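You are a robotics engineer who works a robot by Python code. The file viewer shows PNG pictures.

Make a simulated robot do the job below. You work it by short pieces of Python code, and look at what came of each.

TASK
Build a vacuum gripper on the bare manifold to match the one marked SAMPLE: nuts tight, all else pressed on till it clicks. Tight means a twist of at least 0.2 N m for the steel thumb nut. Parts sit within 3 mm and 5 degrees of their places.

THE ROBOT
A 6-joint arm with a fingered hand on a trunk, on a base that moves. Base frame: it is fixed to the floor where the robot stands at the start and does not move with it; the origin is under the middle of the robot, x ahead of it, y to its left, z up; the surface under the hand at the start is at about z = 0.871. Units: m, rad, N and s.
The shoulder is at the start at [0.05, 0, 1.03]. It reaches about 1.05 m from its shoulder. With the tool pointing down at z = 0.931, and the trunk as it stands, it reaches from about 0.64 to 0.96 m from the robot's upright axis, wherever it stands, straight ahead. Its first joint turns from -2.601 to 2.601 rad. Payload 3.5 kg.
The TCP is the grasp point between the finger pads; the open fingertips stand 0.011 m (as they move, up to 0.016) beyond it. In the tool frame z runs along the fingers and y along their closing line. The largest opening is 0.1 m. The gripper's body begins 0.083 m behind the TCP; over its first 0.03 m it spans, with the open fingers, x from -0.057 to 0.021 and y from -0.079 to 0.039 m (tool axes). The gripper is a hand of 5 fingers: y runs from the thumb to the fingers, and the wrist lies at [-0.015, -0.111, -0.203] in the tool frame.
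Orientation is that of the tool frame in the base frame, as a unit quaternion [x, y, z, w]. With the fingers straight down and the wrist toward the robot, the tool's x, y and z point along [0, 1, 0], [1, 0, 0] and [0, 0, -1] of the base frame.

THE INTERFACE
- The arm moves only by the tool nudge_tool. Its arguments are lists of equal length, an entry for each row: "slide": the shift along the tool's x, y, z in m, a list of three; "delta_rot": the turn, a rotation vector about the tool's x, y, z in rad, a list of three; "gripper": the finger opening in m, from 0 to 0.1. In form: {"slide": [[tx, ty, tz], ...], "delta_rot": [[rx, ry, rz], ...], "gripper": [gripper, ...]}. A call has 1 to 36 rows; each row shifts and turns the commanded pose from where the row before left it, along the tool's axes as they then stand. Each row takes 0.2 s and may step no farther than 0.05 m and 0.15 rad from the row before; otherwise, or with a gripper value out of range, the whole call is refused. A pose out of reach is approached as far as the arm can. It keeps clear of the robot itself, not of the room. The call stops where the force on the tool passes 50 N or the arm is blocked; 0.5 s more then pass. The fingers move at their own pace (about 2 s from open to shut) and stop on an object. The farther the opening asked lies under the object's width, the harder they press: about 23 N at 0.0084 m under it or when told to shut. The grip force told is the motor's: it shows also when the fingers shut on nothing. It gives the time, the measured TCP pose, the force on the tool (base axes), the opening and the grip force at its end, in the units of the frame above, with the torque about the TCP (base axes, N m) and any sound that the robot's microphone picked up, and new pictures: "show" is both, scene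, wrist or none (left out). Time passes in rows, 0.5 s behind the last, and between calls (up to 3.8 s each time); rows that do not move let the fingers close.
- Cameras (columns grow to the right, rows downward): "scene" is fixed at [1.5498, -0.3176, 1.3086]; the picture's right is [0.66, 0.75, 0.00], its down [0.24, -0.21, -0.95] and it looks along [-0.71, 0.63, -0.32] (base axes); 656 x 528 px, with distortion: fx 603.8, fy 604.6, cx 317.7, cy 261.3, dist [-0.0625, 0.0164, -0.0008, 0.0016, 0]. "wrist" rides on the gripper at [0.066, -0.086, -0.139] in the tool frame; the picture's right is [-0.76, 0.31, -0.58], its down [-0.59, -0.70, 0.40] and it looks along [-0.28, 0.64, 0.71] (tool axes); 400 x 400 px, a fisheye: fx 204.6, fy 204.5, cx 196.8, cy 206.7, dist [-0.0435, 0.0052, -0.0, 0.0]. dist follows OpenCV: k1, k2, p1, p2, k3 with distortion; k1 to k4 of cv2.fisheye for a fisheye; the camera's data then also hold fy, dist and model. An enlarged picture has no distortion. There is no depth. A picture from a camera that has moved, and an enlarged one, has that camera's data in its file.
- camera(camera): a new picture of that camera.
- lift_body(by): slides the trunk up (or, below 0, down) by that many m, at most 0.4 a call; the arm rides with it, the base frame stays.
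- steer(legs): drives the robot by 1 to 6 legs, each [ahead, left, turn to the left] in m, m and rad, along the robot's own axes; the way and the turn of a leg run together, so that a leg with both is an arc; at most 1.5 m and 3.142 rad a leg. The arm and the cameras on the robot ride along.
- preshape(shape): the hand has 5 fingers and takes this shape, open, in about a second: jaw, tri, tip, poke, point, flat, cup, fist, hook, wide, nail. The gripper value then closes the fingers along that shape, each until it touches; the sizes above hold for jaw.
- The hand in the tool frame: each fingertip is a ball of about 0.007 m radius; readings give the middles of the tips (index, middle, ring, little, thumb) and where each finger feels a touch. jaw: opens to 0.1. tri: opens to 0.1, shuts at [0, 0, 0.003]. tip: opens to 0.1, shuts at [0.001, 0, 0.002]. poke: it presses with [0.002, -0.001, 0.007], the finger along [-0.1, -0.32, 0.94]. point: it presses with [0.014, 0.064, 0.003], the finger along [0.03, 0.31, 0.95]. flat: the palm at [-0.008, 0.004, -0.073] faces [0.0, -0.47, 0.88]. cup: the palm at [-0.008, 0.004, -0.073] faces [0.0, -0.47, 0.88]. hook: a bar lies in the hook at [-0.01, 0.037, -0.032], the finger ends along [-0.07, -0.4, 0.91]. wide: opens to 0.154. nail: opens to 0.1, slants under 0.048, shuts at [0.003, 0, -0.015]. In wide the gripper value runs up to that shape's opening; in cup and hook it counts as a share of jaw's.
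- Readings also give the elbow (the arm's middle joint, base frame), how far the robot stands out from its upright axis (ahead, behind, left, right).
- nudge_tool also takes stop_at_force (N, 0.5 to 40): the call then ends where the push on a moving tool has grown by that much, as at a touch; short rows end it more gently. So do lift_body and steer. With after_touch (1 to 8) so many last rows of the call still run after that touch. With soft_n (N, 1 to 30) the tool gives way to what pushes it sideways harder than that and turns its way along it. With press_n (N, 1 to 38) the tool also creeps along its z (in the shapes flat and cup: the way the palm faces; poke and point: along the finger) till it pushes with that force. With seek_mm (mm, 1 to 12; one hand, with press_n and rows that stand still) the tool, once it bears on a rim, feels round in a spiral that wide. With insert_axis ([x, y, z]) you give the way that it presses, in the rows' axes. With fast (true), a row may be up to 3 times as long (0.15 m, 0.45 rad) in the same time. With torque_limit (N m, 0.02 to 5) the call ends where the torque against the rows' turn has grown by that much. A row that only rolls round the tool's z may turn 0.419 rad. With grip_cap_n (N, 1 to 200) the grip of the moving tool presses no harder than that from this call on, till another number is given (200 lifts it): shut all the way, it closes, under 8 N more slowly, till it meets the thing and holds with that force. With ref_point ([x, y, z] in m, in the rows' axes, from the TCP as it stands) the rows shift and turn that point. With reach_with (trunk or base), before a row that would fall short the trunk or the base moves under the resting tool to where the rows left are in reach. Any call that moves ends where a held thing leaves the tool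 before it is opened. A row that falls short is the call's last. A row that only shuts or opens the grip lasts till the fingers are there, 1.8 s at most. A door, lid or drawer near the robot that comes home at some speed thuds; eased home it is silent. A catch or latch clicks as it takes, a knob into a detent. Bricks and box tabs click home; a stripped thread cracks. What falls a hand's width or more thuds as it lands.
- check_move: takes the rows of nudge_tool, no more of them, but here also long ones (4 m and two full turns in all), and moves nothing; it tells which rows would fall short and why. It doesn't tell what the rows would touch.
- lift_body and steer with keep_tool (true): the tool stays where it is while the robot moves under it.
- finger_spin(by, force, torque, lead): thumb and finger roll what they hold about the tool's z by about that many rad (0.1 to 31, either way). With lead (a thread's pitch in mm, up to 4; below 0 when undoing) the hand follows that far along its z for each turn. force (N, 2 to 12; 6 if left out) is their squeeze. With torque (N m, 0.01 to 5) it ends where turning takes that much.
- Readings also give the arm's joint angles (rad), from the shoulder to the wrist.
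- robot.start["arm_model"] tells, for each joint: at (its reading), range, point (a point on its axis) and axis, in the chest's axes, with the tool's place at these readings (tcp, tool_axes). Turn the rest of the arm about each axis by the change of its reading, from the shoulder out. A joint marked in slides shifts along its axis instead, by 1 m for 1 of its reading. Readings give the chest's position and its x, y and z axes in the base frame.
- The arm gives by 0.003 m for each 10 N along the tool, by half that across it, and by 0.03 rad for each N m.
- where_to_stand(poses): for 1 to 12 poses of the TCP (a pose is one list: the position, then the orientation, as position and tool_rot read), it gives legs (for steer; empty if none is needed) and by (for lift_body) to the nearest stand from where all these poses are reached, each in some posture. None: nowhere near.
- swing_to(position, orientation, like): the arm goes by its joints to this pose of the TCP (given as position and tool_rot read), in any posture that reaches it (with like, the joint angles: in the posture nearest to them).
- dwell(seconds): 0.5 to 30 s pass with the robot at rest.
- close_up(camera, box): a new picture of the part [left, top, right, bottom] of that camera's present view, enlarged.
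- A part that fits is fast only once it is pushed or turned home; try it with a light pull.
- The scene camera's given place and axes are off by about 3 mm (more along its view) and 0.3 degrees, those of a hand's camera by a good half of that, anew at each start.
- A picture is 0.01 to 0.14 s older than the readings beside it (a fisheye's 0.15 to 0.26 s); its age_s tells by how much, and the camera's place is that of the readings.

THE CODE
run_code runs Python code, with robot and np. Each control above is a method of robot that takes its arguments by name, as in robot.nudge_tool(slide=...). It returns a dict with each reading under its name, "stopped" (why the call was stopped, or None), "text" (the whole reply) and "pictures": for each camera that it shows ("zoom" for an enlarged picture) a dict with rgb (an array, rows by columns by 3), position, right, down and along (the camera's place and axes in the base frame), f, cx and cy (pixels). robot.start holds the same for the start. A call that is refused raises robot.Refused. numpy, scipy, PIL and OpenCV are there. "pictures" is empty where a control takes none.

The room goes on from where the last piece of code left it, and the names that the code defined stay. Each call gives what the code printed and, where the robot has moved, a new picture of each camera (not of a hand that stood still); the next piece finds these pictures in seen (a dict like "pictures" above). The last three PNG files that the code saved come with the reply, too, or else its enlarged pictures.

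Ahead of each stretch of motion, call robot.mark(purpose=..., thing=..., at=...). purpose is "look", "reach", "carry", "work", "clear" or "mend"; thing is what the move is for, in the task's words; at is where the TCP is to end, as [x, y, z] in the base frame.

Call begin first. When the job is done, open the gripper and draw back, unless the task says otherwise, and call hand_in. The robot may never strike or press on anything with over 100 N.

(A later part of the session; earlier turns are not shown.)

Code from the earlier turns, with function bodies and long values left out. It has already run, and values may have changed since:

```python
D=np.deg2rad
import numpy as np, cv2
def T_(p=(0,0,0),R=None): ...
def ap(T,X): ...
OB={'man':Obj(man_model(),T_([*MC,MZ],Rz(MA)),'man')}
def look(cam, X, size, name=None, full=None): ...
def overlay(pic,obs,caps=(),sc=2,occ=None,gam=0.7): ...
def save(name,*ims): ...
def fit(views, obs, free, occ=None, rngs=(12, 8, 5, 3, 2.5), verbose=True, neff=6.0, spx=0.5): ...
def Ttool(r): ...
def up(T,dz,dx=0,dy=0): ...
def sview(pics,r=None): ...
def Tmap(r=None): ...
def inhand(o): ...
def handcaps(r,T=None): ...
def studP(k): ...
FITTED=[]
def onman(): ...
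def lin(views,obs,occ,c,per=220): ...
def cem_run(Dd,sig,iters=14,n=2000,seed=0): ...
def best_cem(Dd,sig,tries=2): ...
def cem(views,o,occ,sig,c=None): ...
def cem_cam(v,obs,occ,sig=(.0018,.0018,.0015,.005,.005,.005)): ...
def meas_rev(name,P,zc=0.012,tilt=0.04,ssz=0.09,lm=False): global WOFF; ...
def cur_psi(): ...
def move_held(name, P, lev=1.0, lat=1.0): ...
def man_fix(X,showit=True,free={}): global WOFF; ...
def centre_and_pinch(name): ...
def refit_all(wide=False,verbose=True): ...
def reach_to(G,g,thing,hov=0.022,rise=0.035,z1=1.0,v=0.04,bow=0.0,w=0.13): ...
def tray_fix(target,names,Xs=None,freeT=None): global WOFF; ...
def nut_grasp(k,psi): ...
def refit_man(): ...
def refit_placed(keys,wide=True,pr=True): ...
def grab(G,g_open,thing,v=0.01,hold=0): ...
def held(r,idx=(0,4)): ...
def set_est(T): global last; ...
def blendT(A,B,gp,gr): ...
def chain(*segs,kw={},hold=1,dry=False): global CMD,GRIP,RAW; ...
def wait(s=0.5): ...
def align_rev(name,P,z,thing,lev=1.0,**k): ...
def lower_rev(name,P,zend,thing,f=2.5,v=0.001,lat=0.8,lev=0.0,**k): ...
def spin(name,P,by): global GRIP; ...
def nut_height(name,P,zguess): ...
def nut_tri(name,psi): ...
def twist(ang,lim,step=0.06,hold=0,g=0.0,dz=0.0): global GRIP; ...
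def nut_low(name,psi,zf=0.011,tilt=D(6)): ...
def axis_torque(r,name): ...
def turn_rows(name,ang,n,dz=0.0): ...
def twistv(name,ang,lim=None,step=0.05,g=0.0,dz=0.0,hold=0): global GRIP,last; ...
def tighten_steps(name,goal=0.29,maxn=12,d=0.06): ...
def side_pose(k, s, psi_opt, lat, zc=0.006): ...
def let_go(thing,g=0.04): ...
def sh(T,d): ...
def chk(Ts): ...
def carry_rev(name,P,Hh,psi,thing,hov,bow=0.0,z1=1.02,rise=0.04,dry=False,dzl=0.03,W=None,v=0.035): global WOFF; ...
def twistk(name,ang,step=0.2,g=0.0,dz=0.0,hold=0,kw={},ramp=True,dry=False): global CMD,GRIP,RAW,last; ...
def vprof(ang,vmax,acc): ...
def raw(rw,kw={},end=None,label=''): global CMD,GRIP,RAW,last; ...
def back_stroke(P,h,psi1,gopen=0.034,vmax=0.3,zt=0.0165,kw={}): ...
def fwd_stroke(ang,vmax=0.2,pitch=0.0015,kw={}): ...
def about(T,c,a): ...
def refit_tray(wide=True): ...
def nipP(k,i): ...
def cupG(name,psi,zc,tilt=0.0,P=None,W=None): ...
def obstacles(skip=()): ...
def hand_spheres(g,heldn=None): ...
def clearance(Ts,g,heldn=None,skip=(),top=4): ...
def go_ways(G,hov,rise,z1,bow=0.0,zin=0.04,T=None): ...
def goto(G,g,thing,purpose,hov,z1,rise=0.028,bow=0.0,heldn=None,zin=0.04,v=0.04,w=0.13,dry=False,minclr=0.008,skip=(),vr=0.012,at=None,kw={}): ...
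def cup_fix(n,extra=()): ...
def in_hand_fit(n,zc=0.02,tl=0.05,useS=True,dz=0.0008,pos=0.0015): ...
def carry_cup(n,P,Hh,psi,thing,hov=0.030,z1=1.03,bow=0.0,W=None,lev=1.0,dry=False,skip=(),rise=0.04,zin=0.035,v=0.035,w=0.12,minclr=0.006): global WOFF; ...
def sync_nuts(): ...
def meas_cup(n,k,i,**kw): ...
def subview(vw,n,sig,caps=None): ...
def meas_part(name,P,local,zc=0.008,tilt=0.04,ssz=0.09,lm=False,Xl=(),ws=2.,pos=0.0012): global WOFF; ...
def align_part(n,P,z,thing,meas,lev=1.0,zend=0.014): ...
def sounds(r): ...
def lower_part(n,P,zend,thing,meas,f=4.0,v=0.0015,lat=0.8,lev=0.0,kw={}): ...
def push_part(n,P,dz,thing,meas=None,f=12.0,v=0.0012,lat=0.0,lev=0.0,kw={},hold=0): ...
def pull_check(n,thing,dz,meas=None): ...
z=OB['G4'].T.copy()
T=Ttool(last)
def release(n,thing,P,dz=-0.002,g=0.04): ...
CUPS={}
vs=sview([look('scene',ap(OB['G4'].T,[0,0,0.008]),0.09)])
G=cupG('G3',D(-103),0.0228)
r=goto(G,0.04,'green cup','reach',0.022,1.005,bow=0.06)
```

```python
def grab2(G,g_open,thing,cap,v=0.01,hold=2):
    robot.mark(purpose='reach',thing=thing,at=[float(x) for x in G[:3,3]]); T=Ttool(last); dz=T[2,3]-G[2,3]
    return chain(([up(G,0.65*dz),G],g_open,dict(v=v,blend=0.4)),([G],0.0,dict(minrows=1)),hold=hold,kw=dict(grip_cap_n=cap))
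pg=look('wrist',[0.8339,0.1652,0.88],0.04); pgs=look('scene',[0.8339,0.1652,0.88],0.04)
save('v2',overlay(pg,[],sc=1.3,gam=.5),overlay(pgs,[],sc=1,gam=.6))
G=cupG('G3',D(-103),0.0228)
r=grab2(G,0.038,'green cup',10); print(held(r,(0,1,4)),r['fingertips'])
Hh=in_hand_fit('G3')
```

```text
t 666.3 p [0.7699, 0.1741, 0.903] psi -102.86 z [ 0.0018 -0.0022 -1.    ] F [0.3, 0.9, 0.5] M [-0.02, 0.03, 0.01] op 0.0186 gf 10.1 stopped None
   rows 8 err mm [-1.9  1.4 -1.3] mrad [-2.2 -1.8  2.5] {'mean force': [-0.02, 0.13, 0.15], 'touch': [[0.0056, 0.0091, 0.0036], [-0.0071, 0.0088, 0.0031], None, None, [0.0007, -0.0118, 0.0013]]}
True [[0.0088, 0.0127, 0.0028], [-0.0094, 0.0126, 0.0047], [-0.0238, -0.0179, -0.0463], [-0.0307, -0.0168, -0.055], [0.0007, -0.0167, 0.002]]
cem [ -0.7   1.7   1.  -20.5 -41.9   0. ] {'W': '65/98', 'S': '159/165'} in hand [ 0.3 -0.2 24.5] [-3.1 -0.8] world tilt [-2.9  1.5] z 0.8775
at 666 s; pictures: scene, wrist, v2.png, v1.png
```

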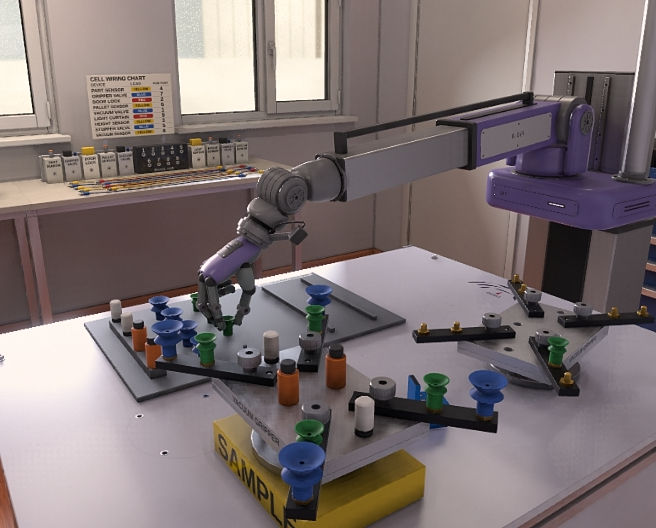

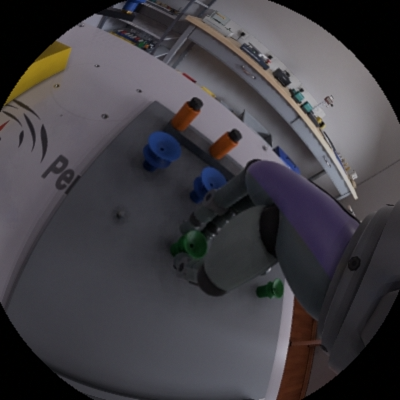

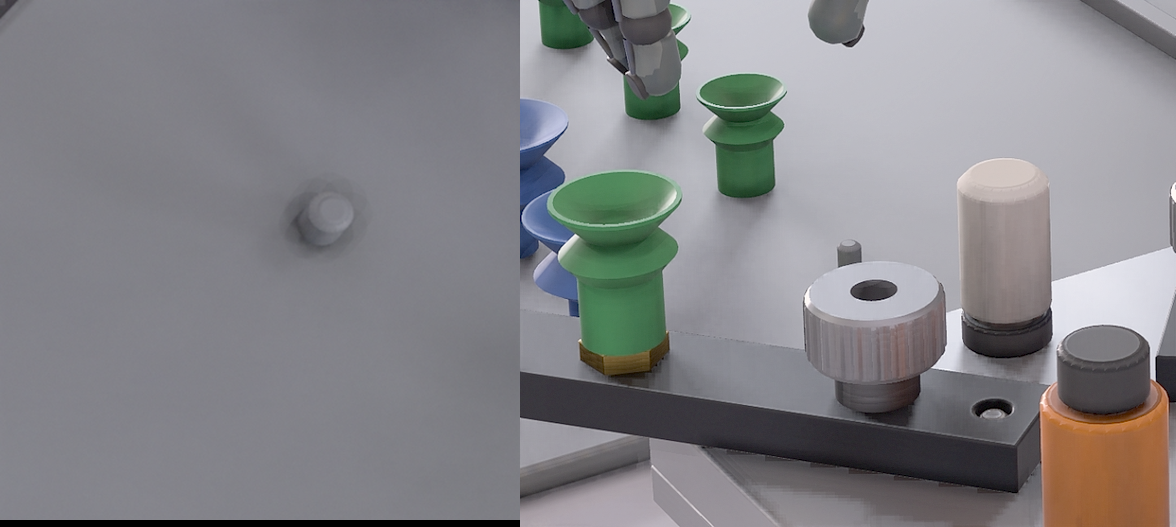

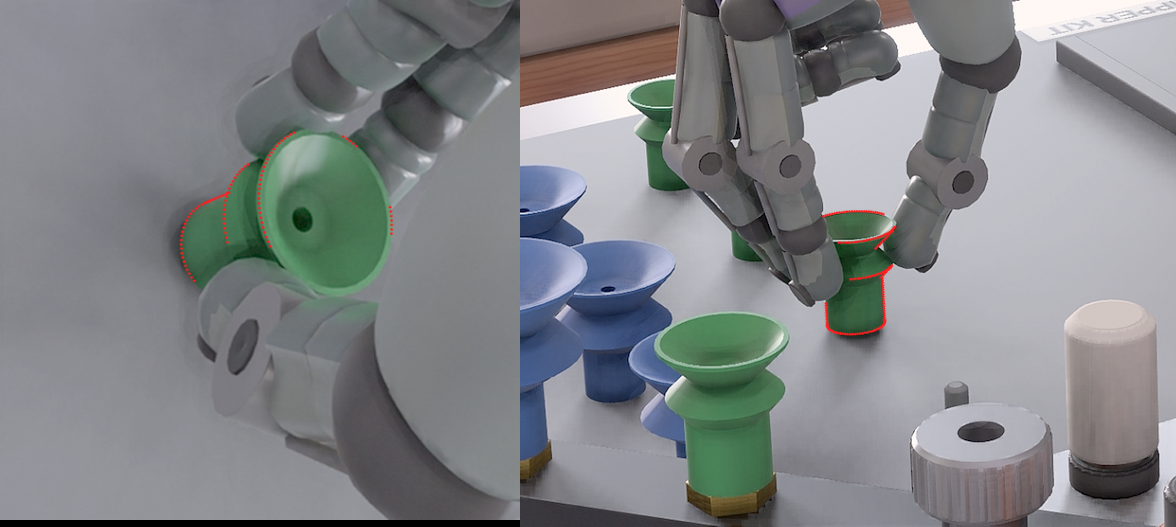

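```python
r=carry_cup('G3',nipP('NR',1),Hh,D(-150),'green cup',hov=0.029,z1=1.015,bow=0.035,skip=(('NR',1),),W=np.array([0.003,0.0018,-0.002]),lev=0.8)
print(held(last,(0,1,4)),last['fingertips'])
v2,vs=meas_cup('G3','NR',1)
```

```text
rows 21 L 0.705..0.790 q6max 1.60 every row is in reach [('N3', 17.0, 13), ('NR', 17.0, 13), ('NR2', 21.0, 13), ('plate', 28.0, 13)]
t 670.7 p [1.0916, 0.3483, 0.9855] psi -150.02 z [-0.0107  0.0454 -0.9989] F [-0.4, 0.4, -0.6] M [-0.02, -0.02, -0.01] op 0.018 gf 9.9 stopped None
   rows 21 err mm [-1.4  0.2  0.1] mrad [ 2.3 -1.  -0.1] {'mean force': [0.06, -0.13, -0.61], 'touch': [[0.006, 0.0092, 0.0027], [-0.007, 0.0085, 0.003], None, None, [-0.0011, -0.0119, 0.0025]]}
True [[0.0088, 0.0127, 0.0028], [-0.0094, 0.0126, 0.0047], [-0.0231, -0.0204, -0.0543], [-0.032, -0.018, -0.0629], [0.0007, -0.0167, 0.002]]
cem [ 0.4  0.   0.1 -1.4  4.7 -0. ] inl {'W': '73/98', 'S': '141/161'} lm 2311/3631 loc 255/332 Wg [ 2.6  2.3 -1.2] WOFF [ 2.5  2.2 -1.3]
offset mm [-1.51  0.59 29.7 ] tilt deg [0.68 0.64] in hand [ 0.1  0.  24.6] [-2.7 -1.6]
at 671 s; pictures: scene, wrist, v1.png
```

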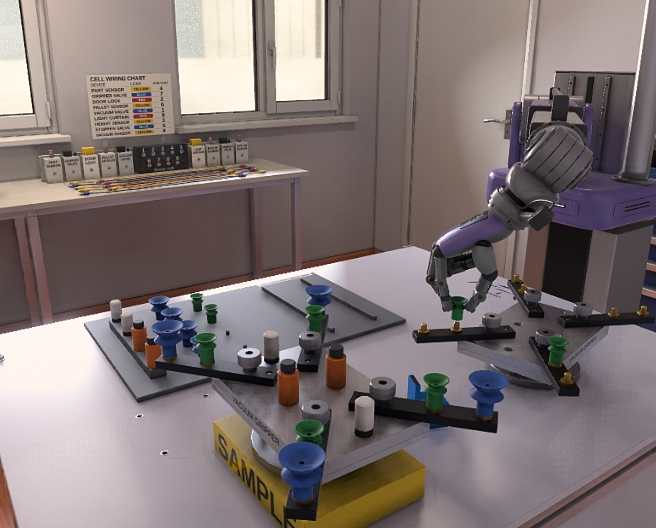

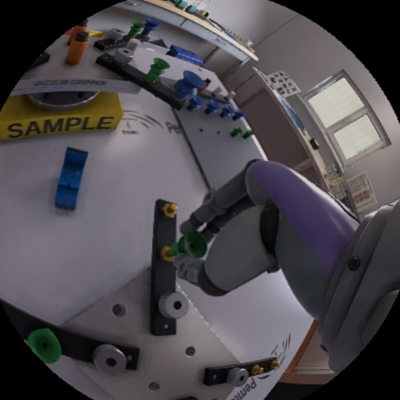

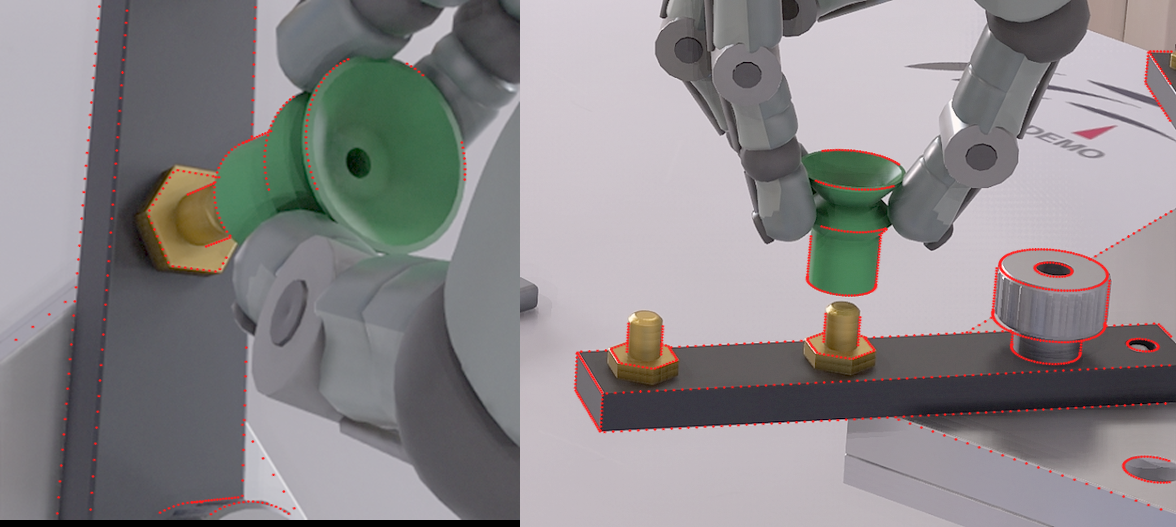

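```python
def seat_cup(n,k,i,thing,f=11.0,extra=0.0065):
    P=nipP(k,i); ms=lambda:meas_cup(n,k,i)
    align_part(n,P,0.0250,thing,ms,lev=0.8); e=OB[n].T[:3,3]-P
    if np.hypot(*e[:2])>0.0013: print('not lined up'); return False
    lower_part(n,P,0.0165,thing,lambda:meas_cup(n,k,i,pos=0.0015),f=5.0,v=0.0015,lat=0.7)
    return True
ok=seat_cup('G3','NR',1,'green cup')
```

```text
t 671.8 p [1.0934, 0.3483, 0.9821] psi -150.03 z [-0.006   0.0496 -0.9988] F [-1.0, 0.6, 0.0] M [0.01, 0.01, -0.03] op 0.018 gf 10.2 stopped None
   rows 4 err mm [-0.2  0.9  1.3] mrad [-3.1  4.1 -0.2] {'mean force': [0.05, -0.03, 0.02], 'touch': [[0.0061, 0.0095, 0.0033], [-0.0073, 0.0086, 0.0037], None, None, [-0.0013, -0.0121, 0.002]]}
[0.0088, 0.0127, 0.0028] [-0.0094, 0.0126, 0.0047] [0.0007, -0.0167, 0.002]
cem [ 0.1  0.4 -0.6 -8.1  9.1  0. ] inl {'W': '75/98', 'S': '131/162'} lm 2243/3486 loc 234/281 Wg [ 1.7  1.8 -1. ] WOFF [ 2.   1.9 -0.5]
offset mm [-0.77  0.09 25.13] tilt deg [1.27 0.2 ] in hand [-0.2  0.1 25.5] [-2.2 -2.5]
t 673.7 p [1.0949, 0.3468, 0.9733] psi -150.03 z [-0.006   0.0496 -0.9988] F [-0.1, 0.6, 0.2] M [0.0, 0.04, -0.04] op 0.0176 gf 10.3 stopped None
   rows 8 err mm [ 0.8 -0.8  0.8] mrad [-2.3  3.  -0.1] {'touch': [[0.0048, 0.0088, 0.0033], [-0.0079, 0.0087, 0.0028], None, None, [-0.0021, -0.0125, 0.0026]]}
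[0.0088, 0.0127, 0.0028] [-0.0092, 0.014, 0.0041] [-0.0006, -0.0173, 0.0023]
cem [ -0.7   0.5  -1.1  -2.4 -12.5  -0. ] inl {'W': '89/104', 'S': '139/171'} lm 2106/3480 loc 195/252 Wg [1.8 1.6 0.7] WOFF [2.2 1.8 1.1]
offset mm [ 0.09  0.24 17.29] tilt deg [0.54 0.34] in hand [-0.6 -0.1 26.6] [-2.7 -1.9]
at 674 s; pictures: scene, wrist, v1.png
```

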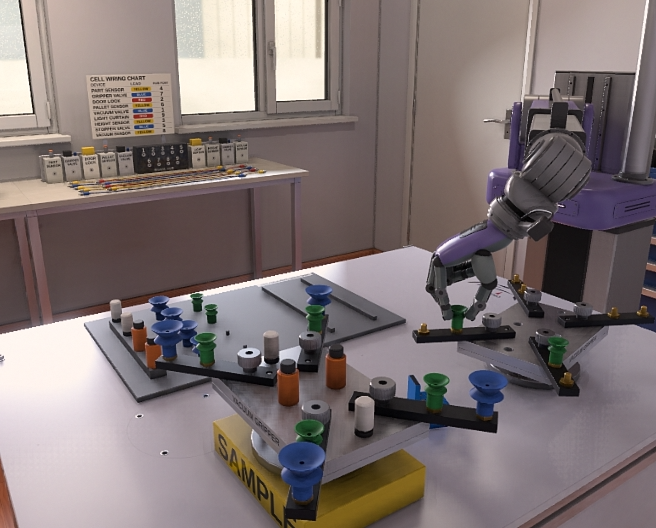

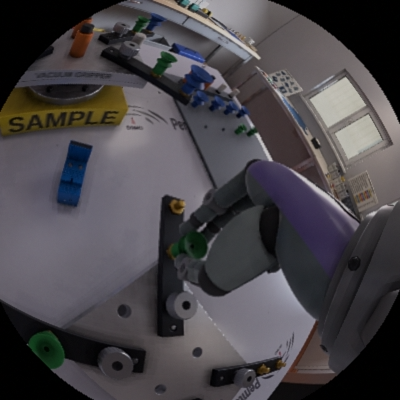

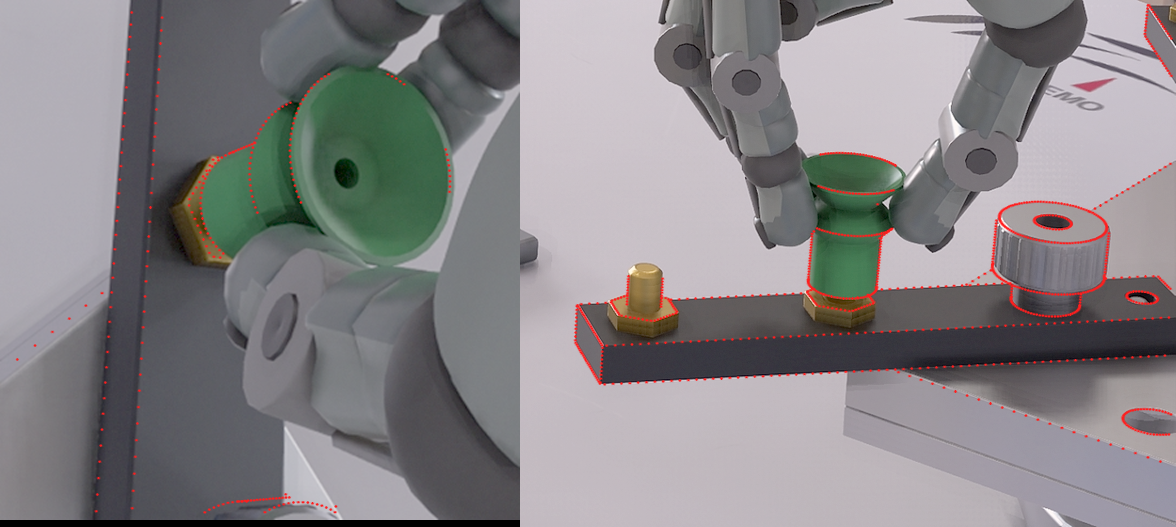

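```python
def press_home(n,P,thing,f=10.5,dz=0.012,v=0.001,lat=0.3,lev=0.0,kw={}):
    Hh=inhand(OB[n]); z0=OB[n].T[2,3]-P[2]; T2=move_held(n,P+[0,0,z0-dz],lev,lat)
    robot.mark(purpose='work',thing=thing,at=[float(x) for x in up(Ttool(last),-0.004)[:3,3]])
    r=chain(([T2],None,dict(v=v,ease=False)),hold=0,kw=dict(stop_at_force=f,**kw)); print(r['fingertips'][0],r['fingertips'][1],r['fingertips'][4],'HEARD',r.get('heard')); return r
def part_height(n,P,zg):
    o=OB[n]; o.T=T_(P+[0,0,zg]); vs=sview([look('scene',ap(o.T,[0,0,0.012]),0.09)]); vs.caps=handcaps(last,Tmap()); occ=[q for q in onman() if q is not o]+[o]
    cem([vs],o,occ,[1e-5,1e-5,0.001,1e-5,1e-5,0]); s=fit([vs],[o],{n:[.0003,.0003,.003,.02,.02,0]},occ=occ,rngs=(4,2.5,2.5),verbose=False)
    print('offset',np.round((o.T[:3,3]-P)*1000,2),'tilt',np.round(np.rad2deg(o.T[:2,2]),1),list(s.values())); save('v1',overlay(vs.pics[0],occ,vs.caps,sc=1,gam=.6),cv2.resize(overlay(look('wrist',ap(o.T,[0,0,0.012]),0.065),[],sc=1,gam=.5),(527,527))); return o.T[2,3]-P[2]
r=press_home('G3',nipP('NR',1),'green cup'); z=part_height('G3',nipP('NR',1),0.014)
```

```text
t 676.4 p [1.0941, 0.3481, 0.97] psi -150.03 z [-0.006   0.0496 -0.9988] F [-0.8, -0.4, 2.5] M [0.0, 0.02, 0.02] op 0.0175 gf 9.7 stopped stopped in row 11: the force on the tool changed by as much as was asked; the commanded pose now lies on the row's line, as far along as the tool got
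   rows 13 err mm [-0.2  0.8  9.3] mrad [-1.7  2.3 -0.1] {'touch': [[0.005, 0.0094, 0.0029], [-0.0071, 0.0088, 0.0024], None, None, [-0.0007, -0.0119, 0.0024]], 'heard': 'snap'}
[0.0088, 0.0127, 0.0028] [-0.0087, 0.0131, 0.0034] [0.0003, -0.0174, 0.003] HEARD snap
offset [ 0.04 -0.14 14.41] tilt [0.  0.6] [[172, 152]]
at 676 s; pictures: scene, wrist, v1.png
```

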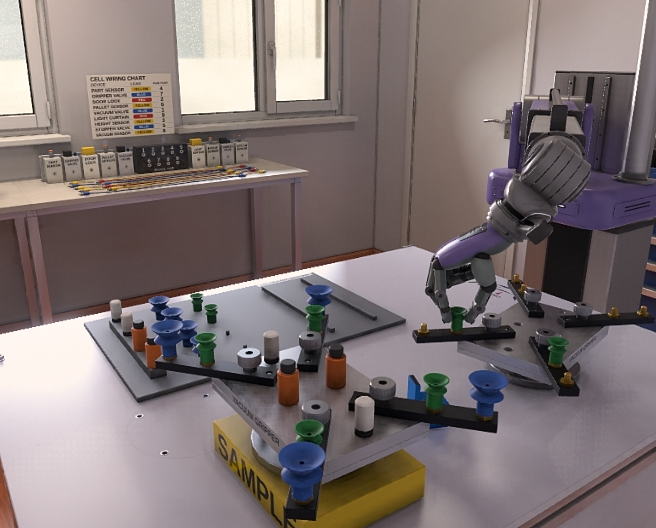

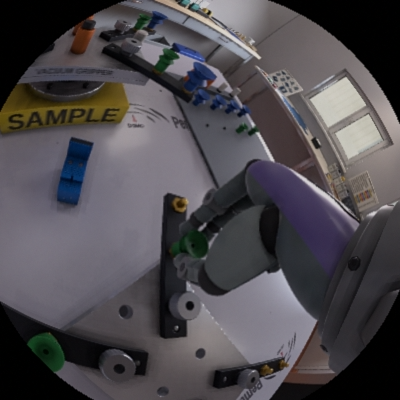

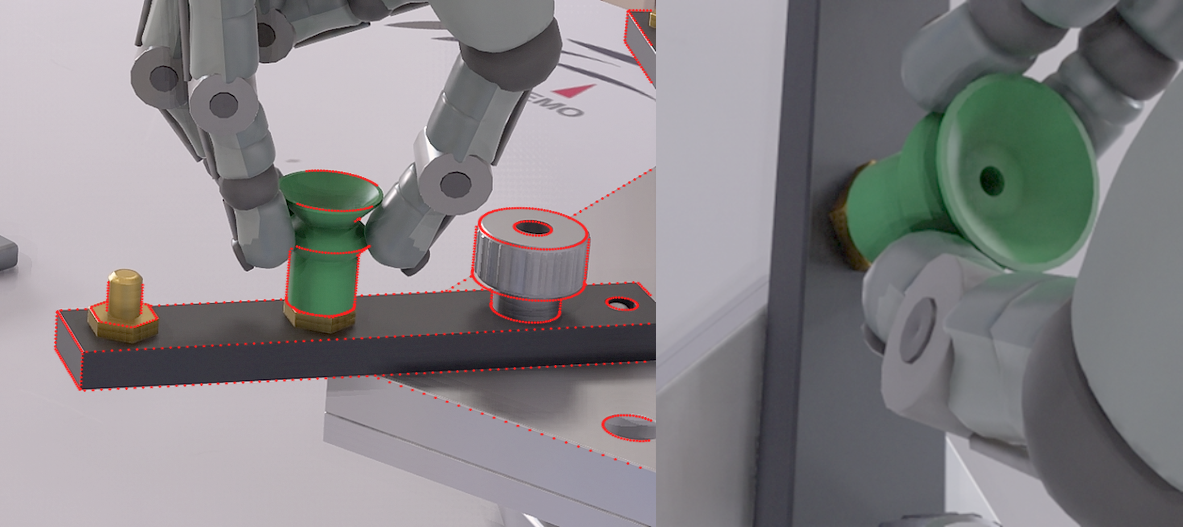

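```python
def pull(n,P,thing,zg,dz=0.0038):
    T=Ttool(last); G=up(T,dz); robot.mark(purpose='work',thing=thing,at=[float(x) for x in G[:3,3]])
    r=chain(([G],None,dict(v=0.0015,ease=False)),hold=2); z=part_height(n,P,zg); return r['mean force'][2],z,r.get('heard')
fz,z,hd=pull('G3',nipP('NR',1),'green cup',0.014); print(fz,z,hd)
```

```text
t 677.6 p [1.0932, 0.3471, 0.9707] psi -150.03 z [-0.006   0.0496 -0.9988] F [-2.3, 1.0, -3.7] M [-0.02, 0.03, 0.02] op 0.0133 gf 9.6 stopped None
   rows 5 err mm [-0.9 -1.  -3.1] mrad [-1.2  1.6 -0.1] {'mean force': [-0.86, 0.88, -3.01], 'touch': [[0.0053, 0.0082, 0.0029], [-0.0062, 0.0086, 0.0027], None, None, [-0.0014, -0.0122, 0.0033]]}
offset [-0.1   0.08 14.29] tilt [0.  0.7] [[193, 161]]
-3.01 0.01429411863914154 None
at 678 s; pictures: scene, wrist, v1.png
```

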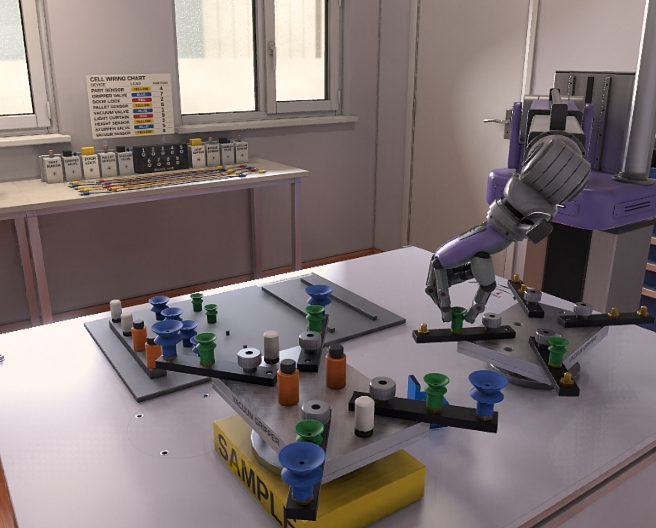

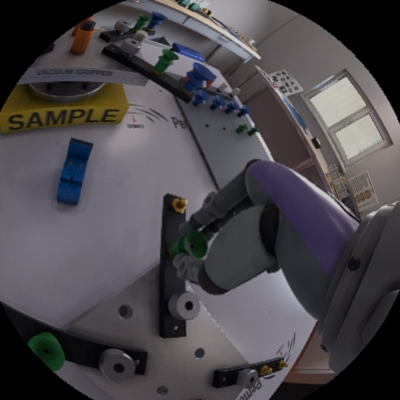

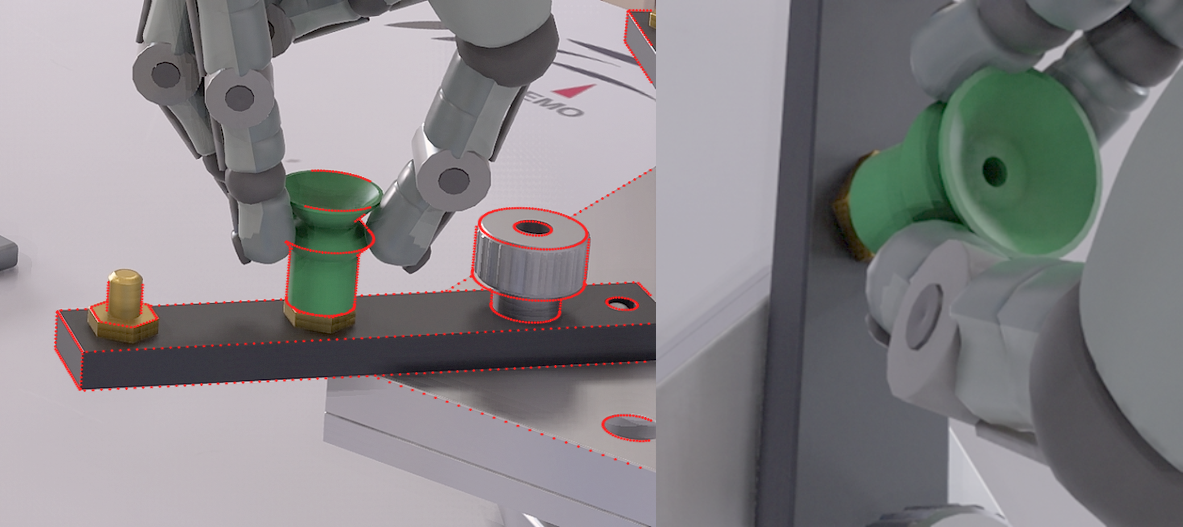

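```python
release('G3','green cup',nipP('NR',1)+[0,0,0.014],g=0.036); CUPS['G3']=('NR',1)
WTC=np.array([-0.0002,0.0015,-0.0022])
WOFF=WTC.copy(); G=cupG('G2',D(-105),0.0228)
r=goto(G,0.04,'green cup','reach',0.022,1.0,bow=0.02)
v=cup_fix('G2')
e=inhand(OB['G2'])[:3,3]
if np.hypot(*e[:2])<0.004 and np.linalg.norm(WOFF-WTC)<0.003:
    WOFF=(WOFF+WOFF+WTC)/3; G=cupG('G2',D(-105),0.0228)
    r=grab2(G,0.038,'green cup',10); print(held(r,(0,1,4)),r['fingertips'])
    Hh=in_hand_fit('G2')
```

```text
t 679.5 p [1.0942, 0.347, 0.9701] psi -150.03 z [-0.006   0.0496 -0.9988] F [0.0, -0.3, -0.2] M [0.01, 0.01, 0.02] op 0.0366 gf 0.1 stopped None
   rows 2 err mm [ 0.1 -1.1 -1.7] mrad [-1.2  1.6 -0.1] {}
rows 19 L 0.709..0.786 q6max 1.61 every row is in reach [('G2', 13.7, 12), ('G3', 14.4, 0), ('B2', 16.8, 12), ('N3', 32.9, 0)]
t 683.4 p [0.7104, 0.1811, 0.9244] psi -105.17 z [ 0.0048  0.0054 -1.    ] F [0.2, 0.0, -0.8] M [0.0, 0.0, 0.01] op 0.0371 gf 0.1 stopped None
   rows 19 err mm [ 1.4 -0.6 -2.2] mrad [ 5.4 -4.8 -3. ] {'mean force': [0.02, 0.1, 0.04]}
cam [0.2 1.2 0.4 2.1 0.2 0.9] {'G2': '203/232', 'B2': '132/214', 'B1': '11/128', 'B3': '195/318', 'B4': '216/304'} WOFF [-0.4  0.2 -2.8] target in hand [-1.2 -1.  46.1]
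t 686.3 p [0.7079, 0.1822, 0.9031] psi -105.17 z [ 0.0048  0.0054 -1.    ] F [0.9, 0.7, 0.1] M [-0.01, 0.03, 0.0] op 0.0135 gf 8.0 stopped None
   rows 8 err mm [-1.3 -0.4 -1.9] mrad [ 5.4 -4.8 -3. ] {'mean force': [-0.23, 0.08, 0.0], 'touch': [[0.0045, 0.0082, 0.0027], [-0.0066, 0.0099, 0.0041], None, None, [-0.0004, -0.0115, 0.0019]]}
True [[0.0073, 0.0119, 0.0035], [-0.009, 0.014, 0.0043], [-0.0234, -0.018, -0.0474], [-0.0315, -0.0172, -0.0565], [-0.0001, -0.0175, 0.0028]]
cem [ -1.3   2.5   1.4 -80.9 -48.   -0. ] {'W': '75/110', 'S': '152/159'} in hand [ 0.1 -0.2 24.1] [-4.7 -4.3] world tilt [-3.5  5.3] z 0.8779
at 686 s; pictures: scene, wrist, v1.png
```

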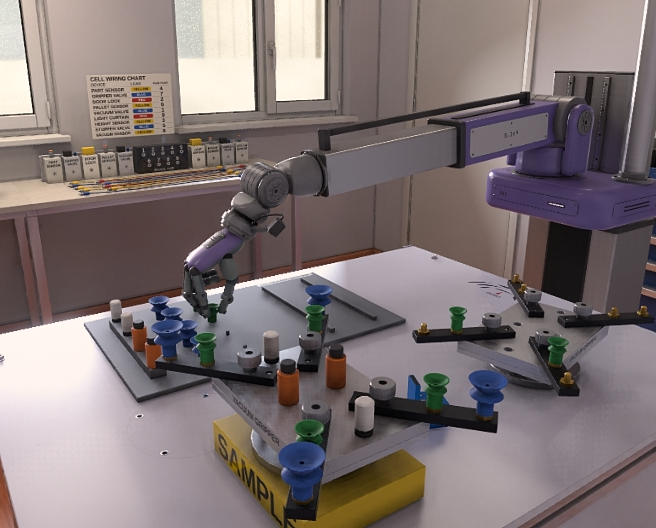

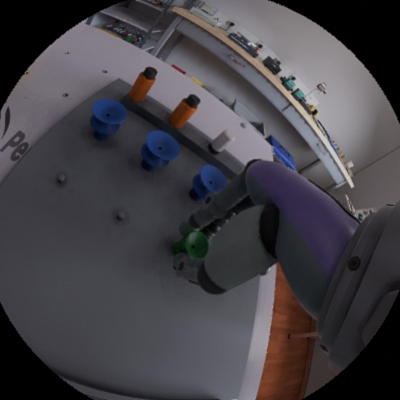

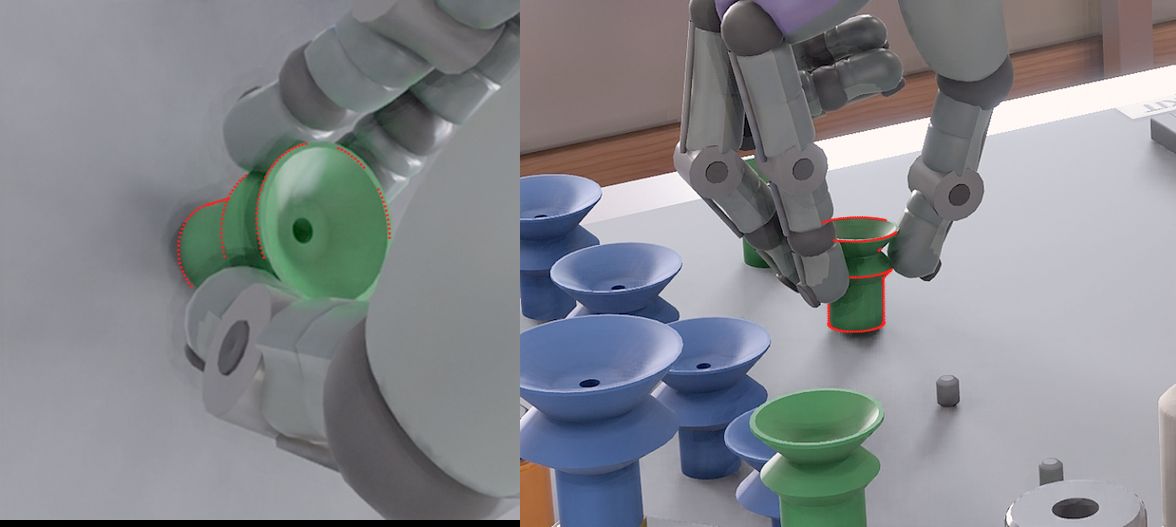

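```python
r=carry_cup('G2',nipP('FL',1),Hh,D(-152),'green cup',hov=0.029,z1=1.025,bow=0.02,skip=(('FL',1),),W=np.array([0.003,0.0024,-0.0015]),lev=0.7,v=0.04)
print(held(last,(0,1,4)),last['fingertips'])
v2,vs=meas_cup('G2','FL',1)
```

```text
rows 26 L 0.617..0.787 q6max 1.82 every row is in reach [('N1', 11.0, 18), ('FL', 16.5, 18), ('FL2', 27.3, 18), ('plate', 27.5, 18)]
t 691.6 p [1.2222, 0.5681, 0.9848] psi -151.89 z [ 0.0198  0.072  -0.9972] F [0.5, 0.6, 0.9] M [-0.01, 0.0, 0.0] op 0.0129 gf 10.3 stopped None
   rows 26 err mm [-0.4 -0.5  0.3] mrad [-3.3 -0.7  3.3] {'mean force': [0.19, -0.18, 0.1], 'touch': [[0.0059, 0.0081, 0.0041], [-0.0061, 0.0099, 0.0032], None, None, [0.0005, -0.0122, 0.0022]]}
True [[0.0091, 0.0107, 0.0032], [-0.0081, 0.0141, 0.0042], [-0.023, -0.0194, -0.0551], [-0.0325, -0.0166, -0.0628], [0.0014, -0.0163, 0.0036]]
cem [-0.3 -0.6  0.8 32.1 17.6 -0. ] inl {'W': '76/97', 'S': '127/148'} lm 1741/2847 loc 202/270 Wg [ 2.5  3.7 -2.2] WOFF [ 2.2  4.1 -2.8]
offset mm [-1.89  1.64 28.33] tilt deg [ 2.36 -0.3 ] in hand [-0.6  0.5 23.6] [-1.9 -4.9]
at 692 s; pictures: scene, wrist, v1.png
```

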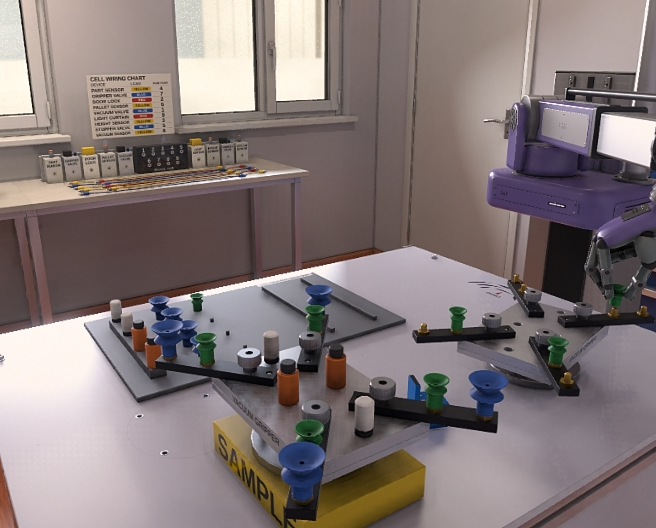

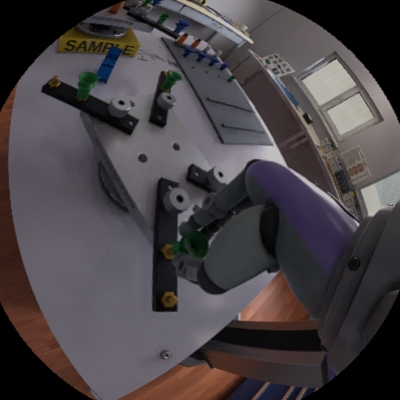

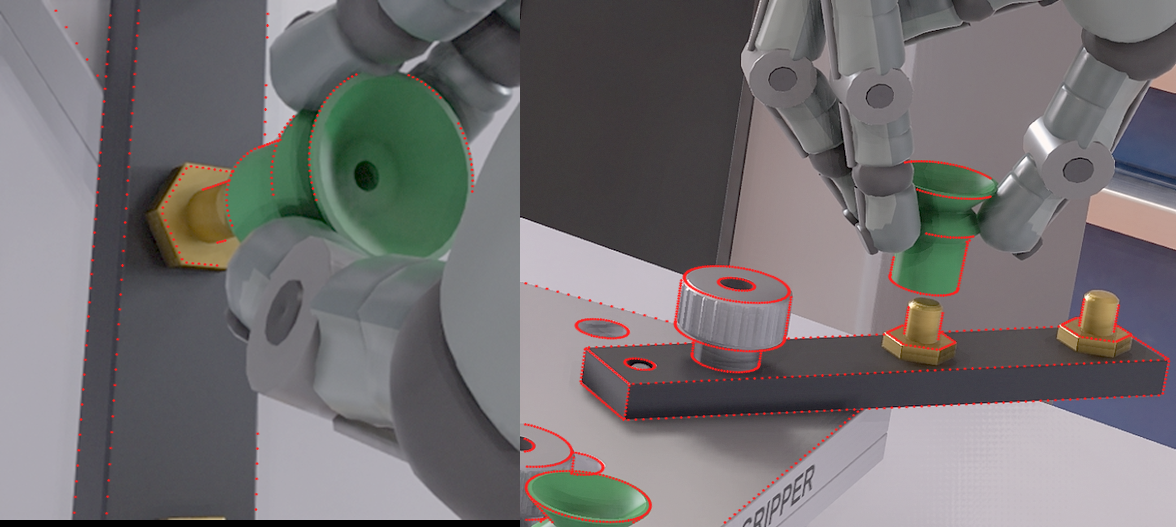

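```python
def fit_cup(n,k,i,thing,f=10.5):
    P=nipP(k,i)
    if not seat_cup(n,k,i,thing): return False
    z=OB[n].T[2,3]-P[2]
    if z>0.0205: print('not on the barb'); return False
    r=press_home(n,P,thing,f=f); z=part_height(n,P,0.014)
    if not r.get('heard') or z>0.0149: print('no snap'); return False
    fz,z,hd=pull(n,P,thing,0.014); print('pull',fz,z,hd)
    return fz<-1.8 and z<0.0149 and not hd
ok=fit_cup('G2','FL',1,'green cup'); print(ok)
```

```text
t 692.6 p [1.2228, 0.5667, 0.9804] psi -151.98 z [ 0.049   0.0661 -0.9966] F [0.0, -0.6, -0.4] M [-0.04, -0.02, -0.01] op 0.0129 gf 10.4 stopped None
   rows 4 err mm [-0.7 -0.1 -0.9] mrad [-4.1  3.4 -0.5] {'mean force': [0.06, 0.11, -0.37], 'touch': [[0.0056, 0.0077, 0.0035], [-0.0066, 0.0098, 0.0027], None, None, [-0.0003, -0.0126, 0.0022]]}
[0.0091, 0.0107, 0.0032] [-0.0081, 0.0141, 0.0042] [0.0014, -0.0163, 0.0036]
cem [ -0.1   0.2   0.1 -12.8 -12.5   0. ] inl {'W': '66/96', 'S': '119/150'} lm 1690/2779 loc 179/246 Wg [ 2.2  2.4 -2.3] WOFF [ 2.2  2.8 -2.3]
offset mm [-0.19 -1.36 25.04] tilt deg [0.05 0.24] in hand [-0.6  0.4 23.8] [-2.3 -4.6]
not lined up
False
at 693 s; pictures: scene, wrist, v1.png
```

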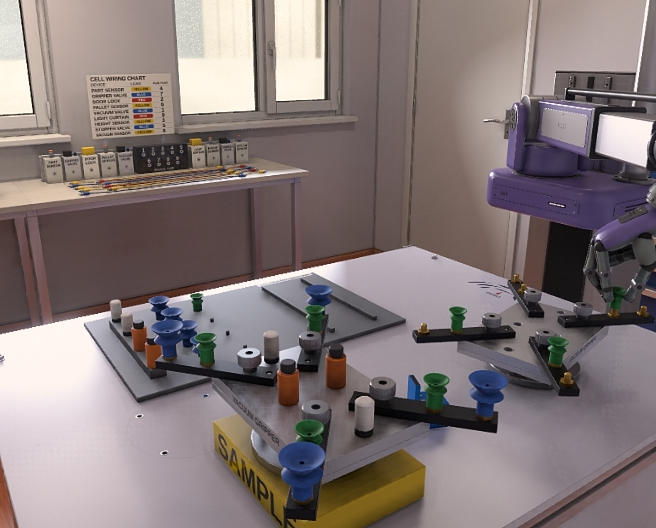

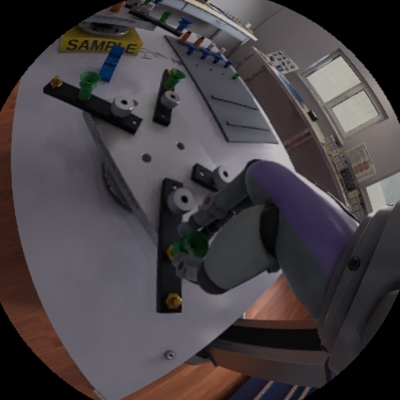

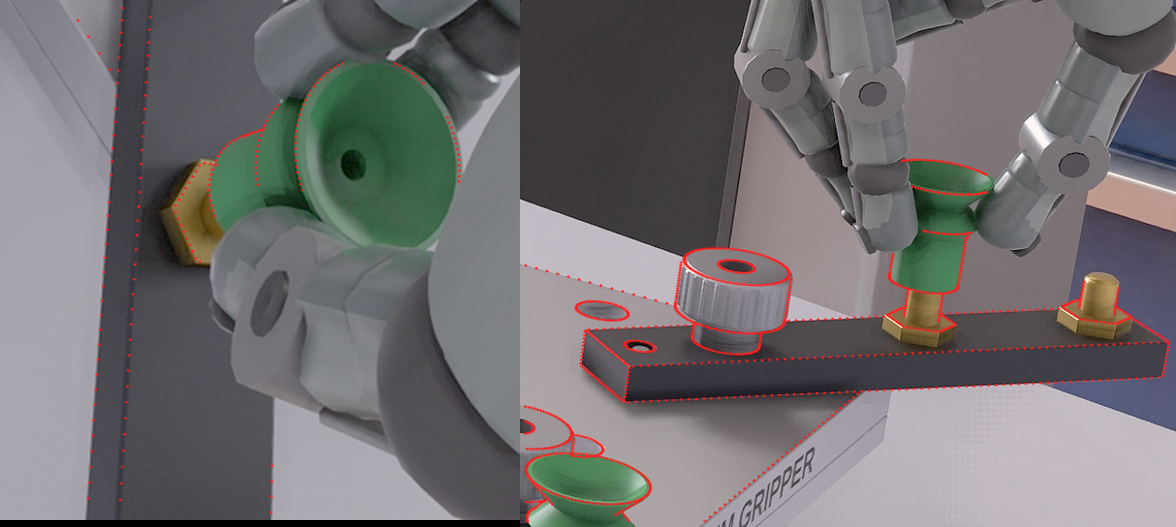

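```python
def finish_cup(n,k,i,thing,f=10.5):
    P=nipP(k,i)
    lower_part(n,P,0.0165,thing,lambda:meas_cup(n,k,i,pos=0.0015),f=5.0,v=0.0015,lat=0.7)
    z=OB[n].T[2,3]-P[2]
    if z>0.0205: print('not on the barb'); return False
    r=press_home(n,P,thing,f=f); z=part_height(n,P,0.014)
    if not r.get('heard') or z>0.0149: print('no snap'); return False
    fz,z,hd=pull(n,P,thing,0.014); print('pull',fz,z,hd)
    return fz<-1.8 and z<0.0149 and not hd
def fit_cup(n,k,i,thing,f=10.5):
    P=nipP(k,i); align_part(n,P,0.0250,thing,lambda:meas_cup(n,k,i),lev=0.8); e=OB[n].T[:3,3]-P
    if np.hypot(*e[:2])>0.0018 or np.hypot(*OB[n].T[:2,2])>D(4): print('not lined up'); return False
    return finish_cup(n,k,i,thing,f)
ok=finish_cup('G2','FL',1,'green cup'); print(ok)
```

```text
t 694.8 p [1.2234, 0.5686, 0.9714] psi -151.98 z [ 0.049   0.0661 -0.9966] F [-1.2, -0.5, 1.3] M [0.01, 0.03, 0.0] op 0.0128 gf 10.2 stopped None
   rows 8 err mm [-0.1  0.9 -1.1] mrad [-3.1  2.6 -0.4] {'touch': [[0.0059, 0.0084, 0.0026], [-0.0069, 0.0088, 0.0033], None, None, [0.0004, -0.0125, 0.0014]]}
[0.0091, 0.0107, 0.0032] [-0.0086, 0.014, 0.0039] [0.0014, -0.0163, 0.0036]
cem [  0.    0.3   0.6 -19.4  19.6  -0. ] inl {'W': '67/98', 'S': '107/148'} lm 1648/2625 loc 176/225 Wg [ 3.4  2.5 -1.4] WOFF [ 3.   3.  -2.1]
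offset mm [ 0.34 -0.02 16.7 ] tilt deg [0.71 0.69] in hand [-0.8  0.8 23.6] [-2.4 -5.4]
t 697.4 p [1.2231, 0.5682, 0.9667] psi -151.89 z [ 0.05    0.0679 -0.9964] F [0.2, -1.4, -0.2] M [-0.01, 0.0, -0.02] op 0.0133 gf 10.7 stopped stopped in row 11: the force on the tool changed by as much as was asked; the commanded pose now lies on the row's line, as far along as the tool got
   rows 13 err mm [-0.2  0.2  6.4] mrad [-0.6  0.8  1.5] {'touch': [[0.0055, 0.0082, 0.0008], [-0.0068, 0.0085, 0.0018], None, None, [0.0002, -0.012, 0.0016]], 'heard': 'snap'}
[0.0091, 0.0107, 0.0032] [-0.0079, 0.0144, 0.0033] [-0.0001, -0.0169, 0.0025] HEARD snap
offset [ 0.17 -0.08 14.23] tilt [-0.2  0.9] [[169, 139]]
t 698.5 p [1.2238, 0.5686, 0.9712] psi -151.89 z [ 0.05    0.0679 -0.9964] F [-1.0, -2.1, -0.9] M [-0.01, 0.03, 0.02] op 0.013 gf 9.8 stopped None
   rows 5 err mm [0.7 0.4 0.7] mrad [-0.4  0.6  1. ] {'mean force': [-0.36, -1.25, -0.8], 'touch': [[0.0067, 0.0075, 0.0007], [-0.0069, 0.0085, 0.0018], None, None, [0.0, -0.012, 0.0022]], 'heard': 'pop'}
offset [ 0.04  0.04 18.31] tilt [0.1 2. ] [[169, 144]]
pull -0.8 0.018308293478854765 pop
False
at 699 s; pictures: scene, wrist, v1.png
```

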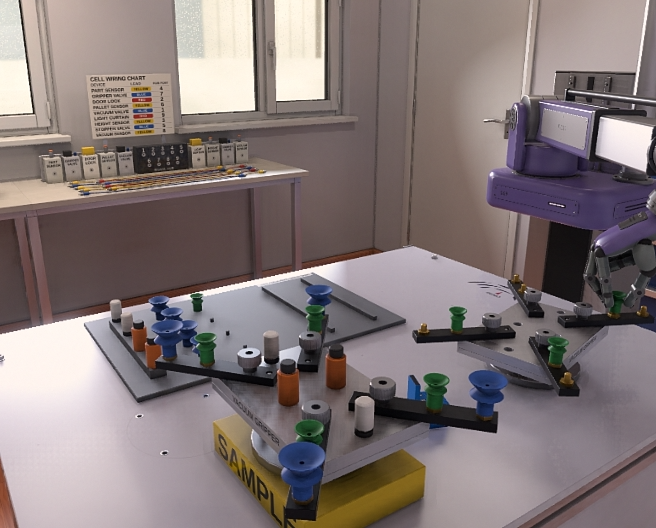

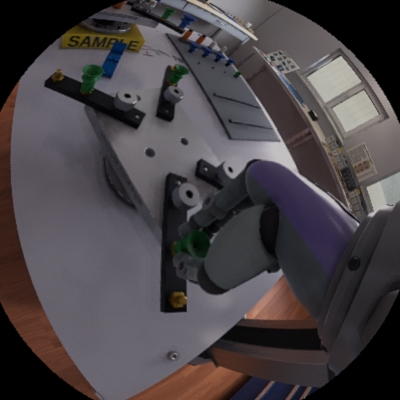

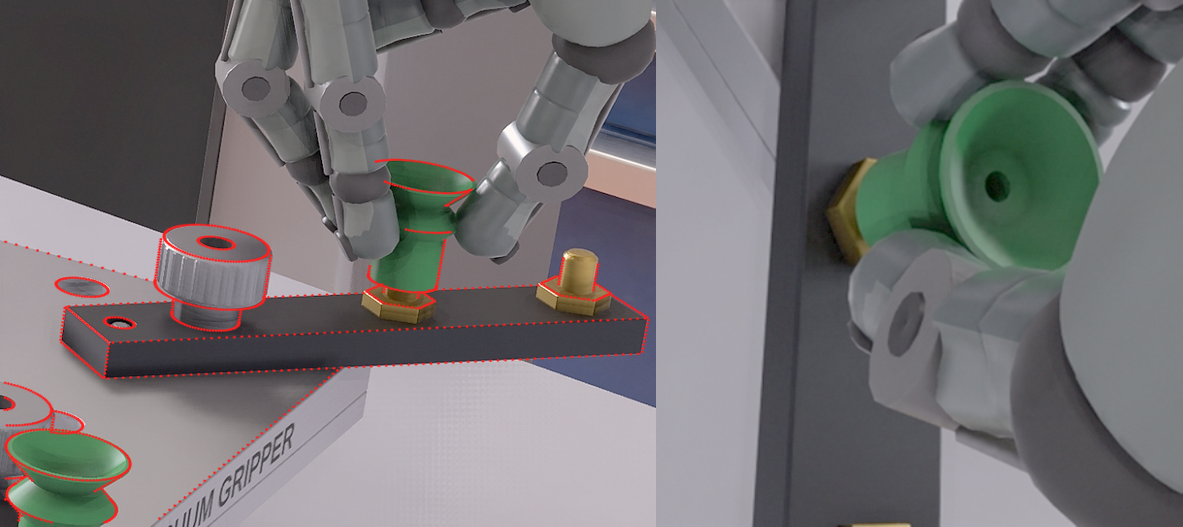

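```python
n='G2'; P=nipP('FL',1); WOFF=np.array([0.0028,0.003,-0.0021]); Hh=inhand(OB[n]); print(np.round(Hh[:3,3]*1000,1))
T=up(Ttool(last),0.0068); robot.mark(purpose='mend',thing='green cup',at=[float(x) for x in T[:3,3]])
r=chain(([T],None,dict(v=0.003,ease=False)),hold=2); OB[n].T=Tmap()@Hh
v2,vs=meas_cup(n,'FL',1)
```

```text
[-0.6  0.7 20.3]
t 699.6 p [1.2232, 0.5678, 0.9783] psi -151.89 z [ 0.0483  0.069  -0.9965] F [-0.2, 0.7, -0.2] M [-0.05, -0.01, -0.01] op 0.0122 gf 10.2 stopped None
   rows 5 err mm [-0.1 -0.5  0.8] mrad [0.7 2.1 0.8] {'mean force': [0.07, -0.27, 0.36], 'touch': [[0.0046, 0.0074, 0.0014], [-0.0071, 0.0088, 0.0008], None, None, [-0.0002, -0.0124, 0.0023]]}
cem [ 0.7  0.6 -0.3 23.1 69.6  0. ] inl {'W': '90/111', 'S': '119/157'} lm 1688/2762 loc 173/247 Wg [ 2.9  2.2 -1. ] WOFF [ 2.9  2.6 -1.1]
offset mm [-0.86  0.71 25.69] tilt deg [4.66 0.12] in hand [-2.  1. 21.] [ 0.  -8.5]
at 700 s; pictures: scene, wrist, v1.png
```

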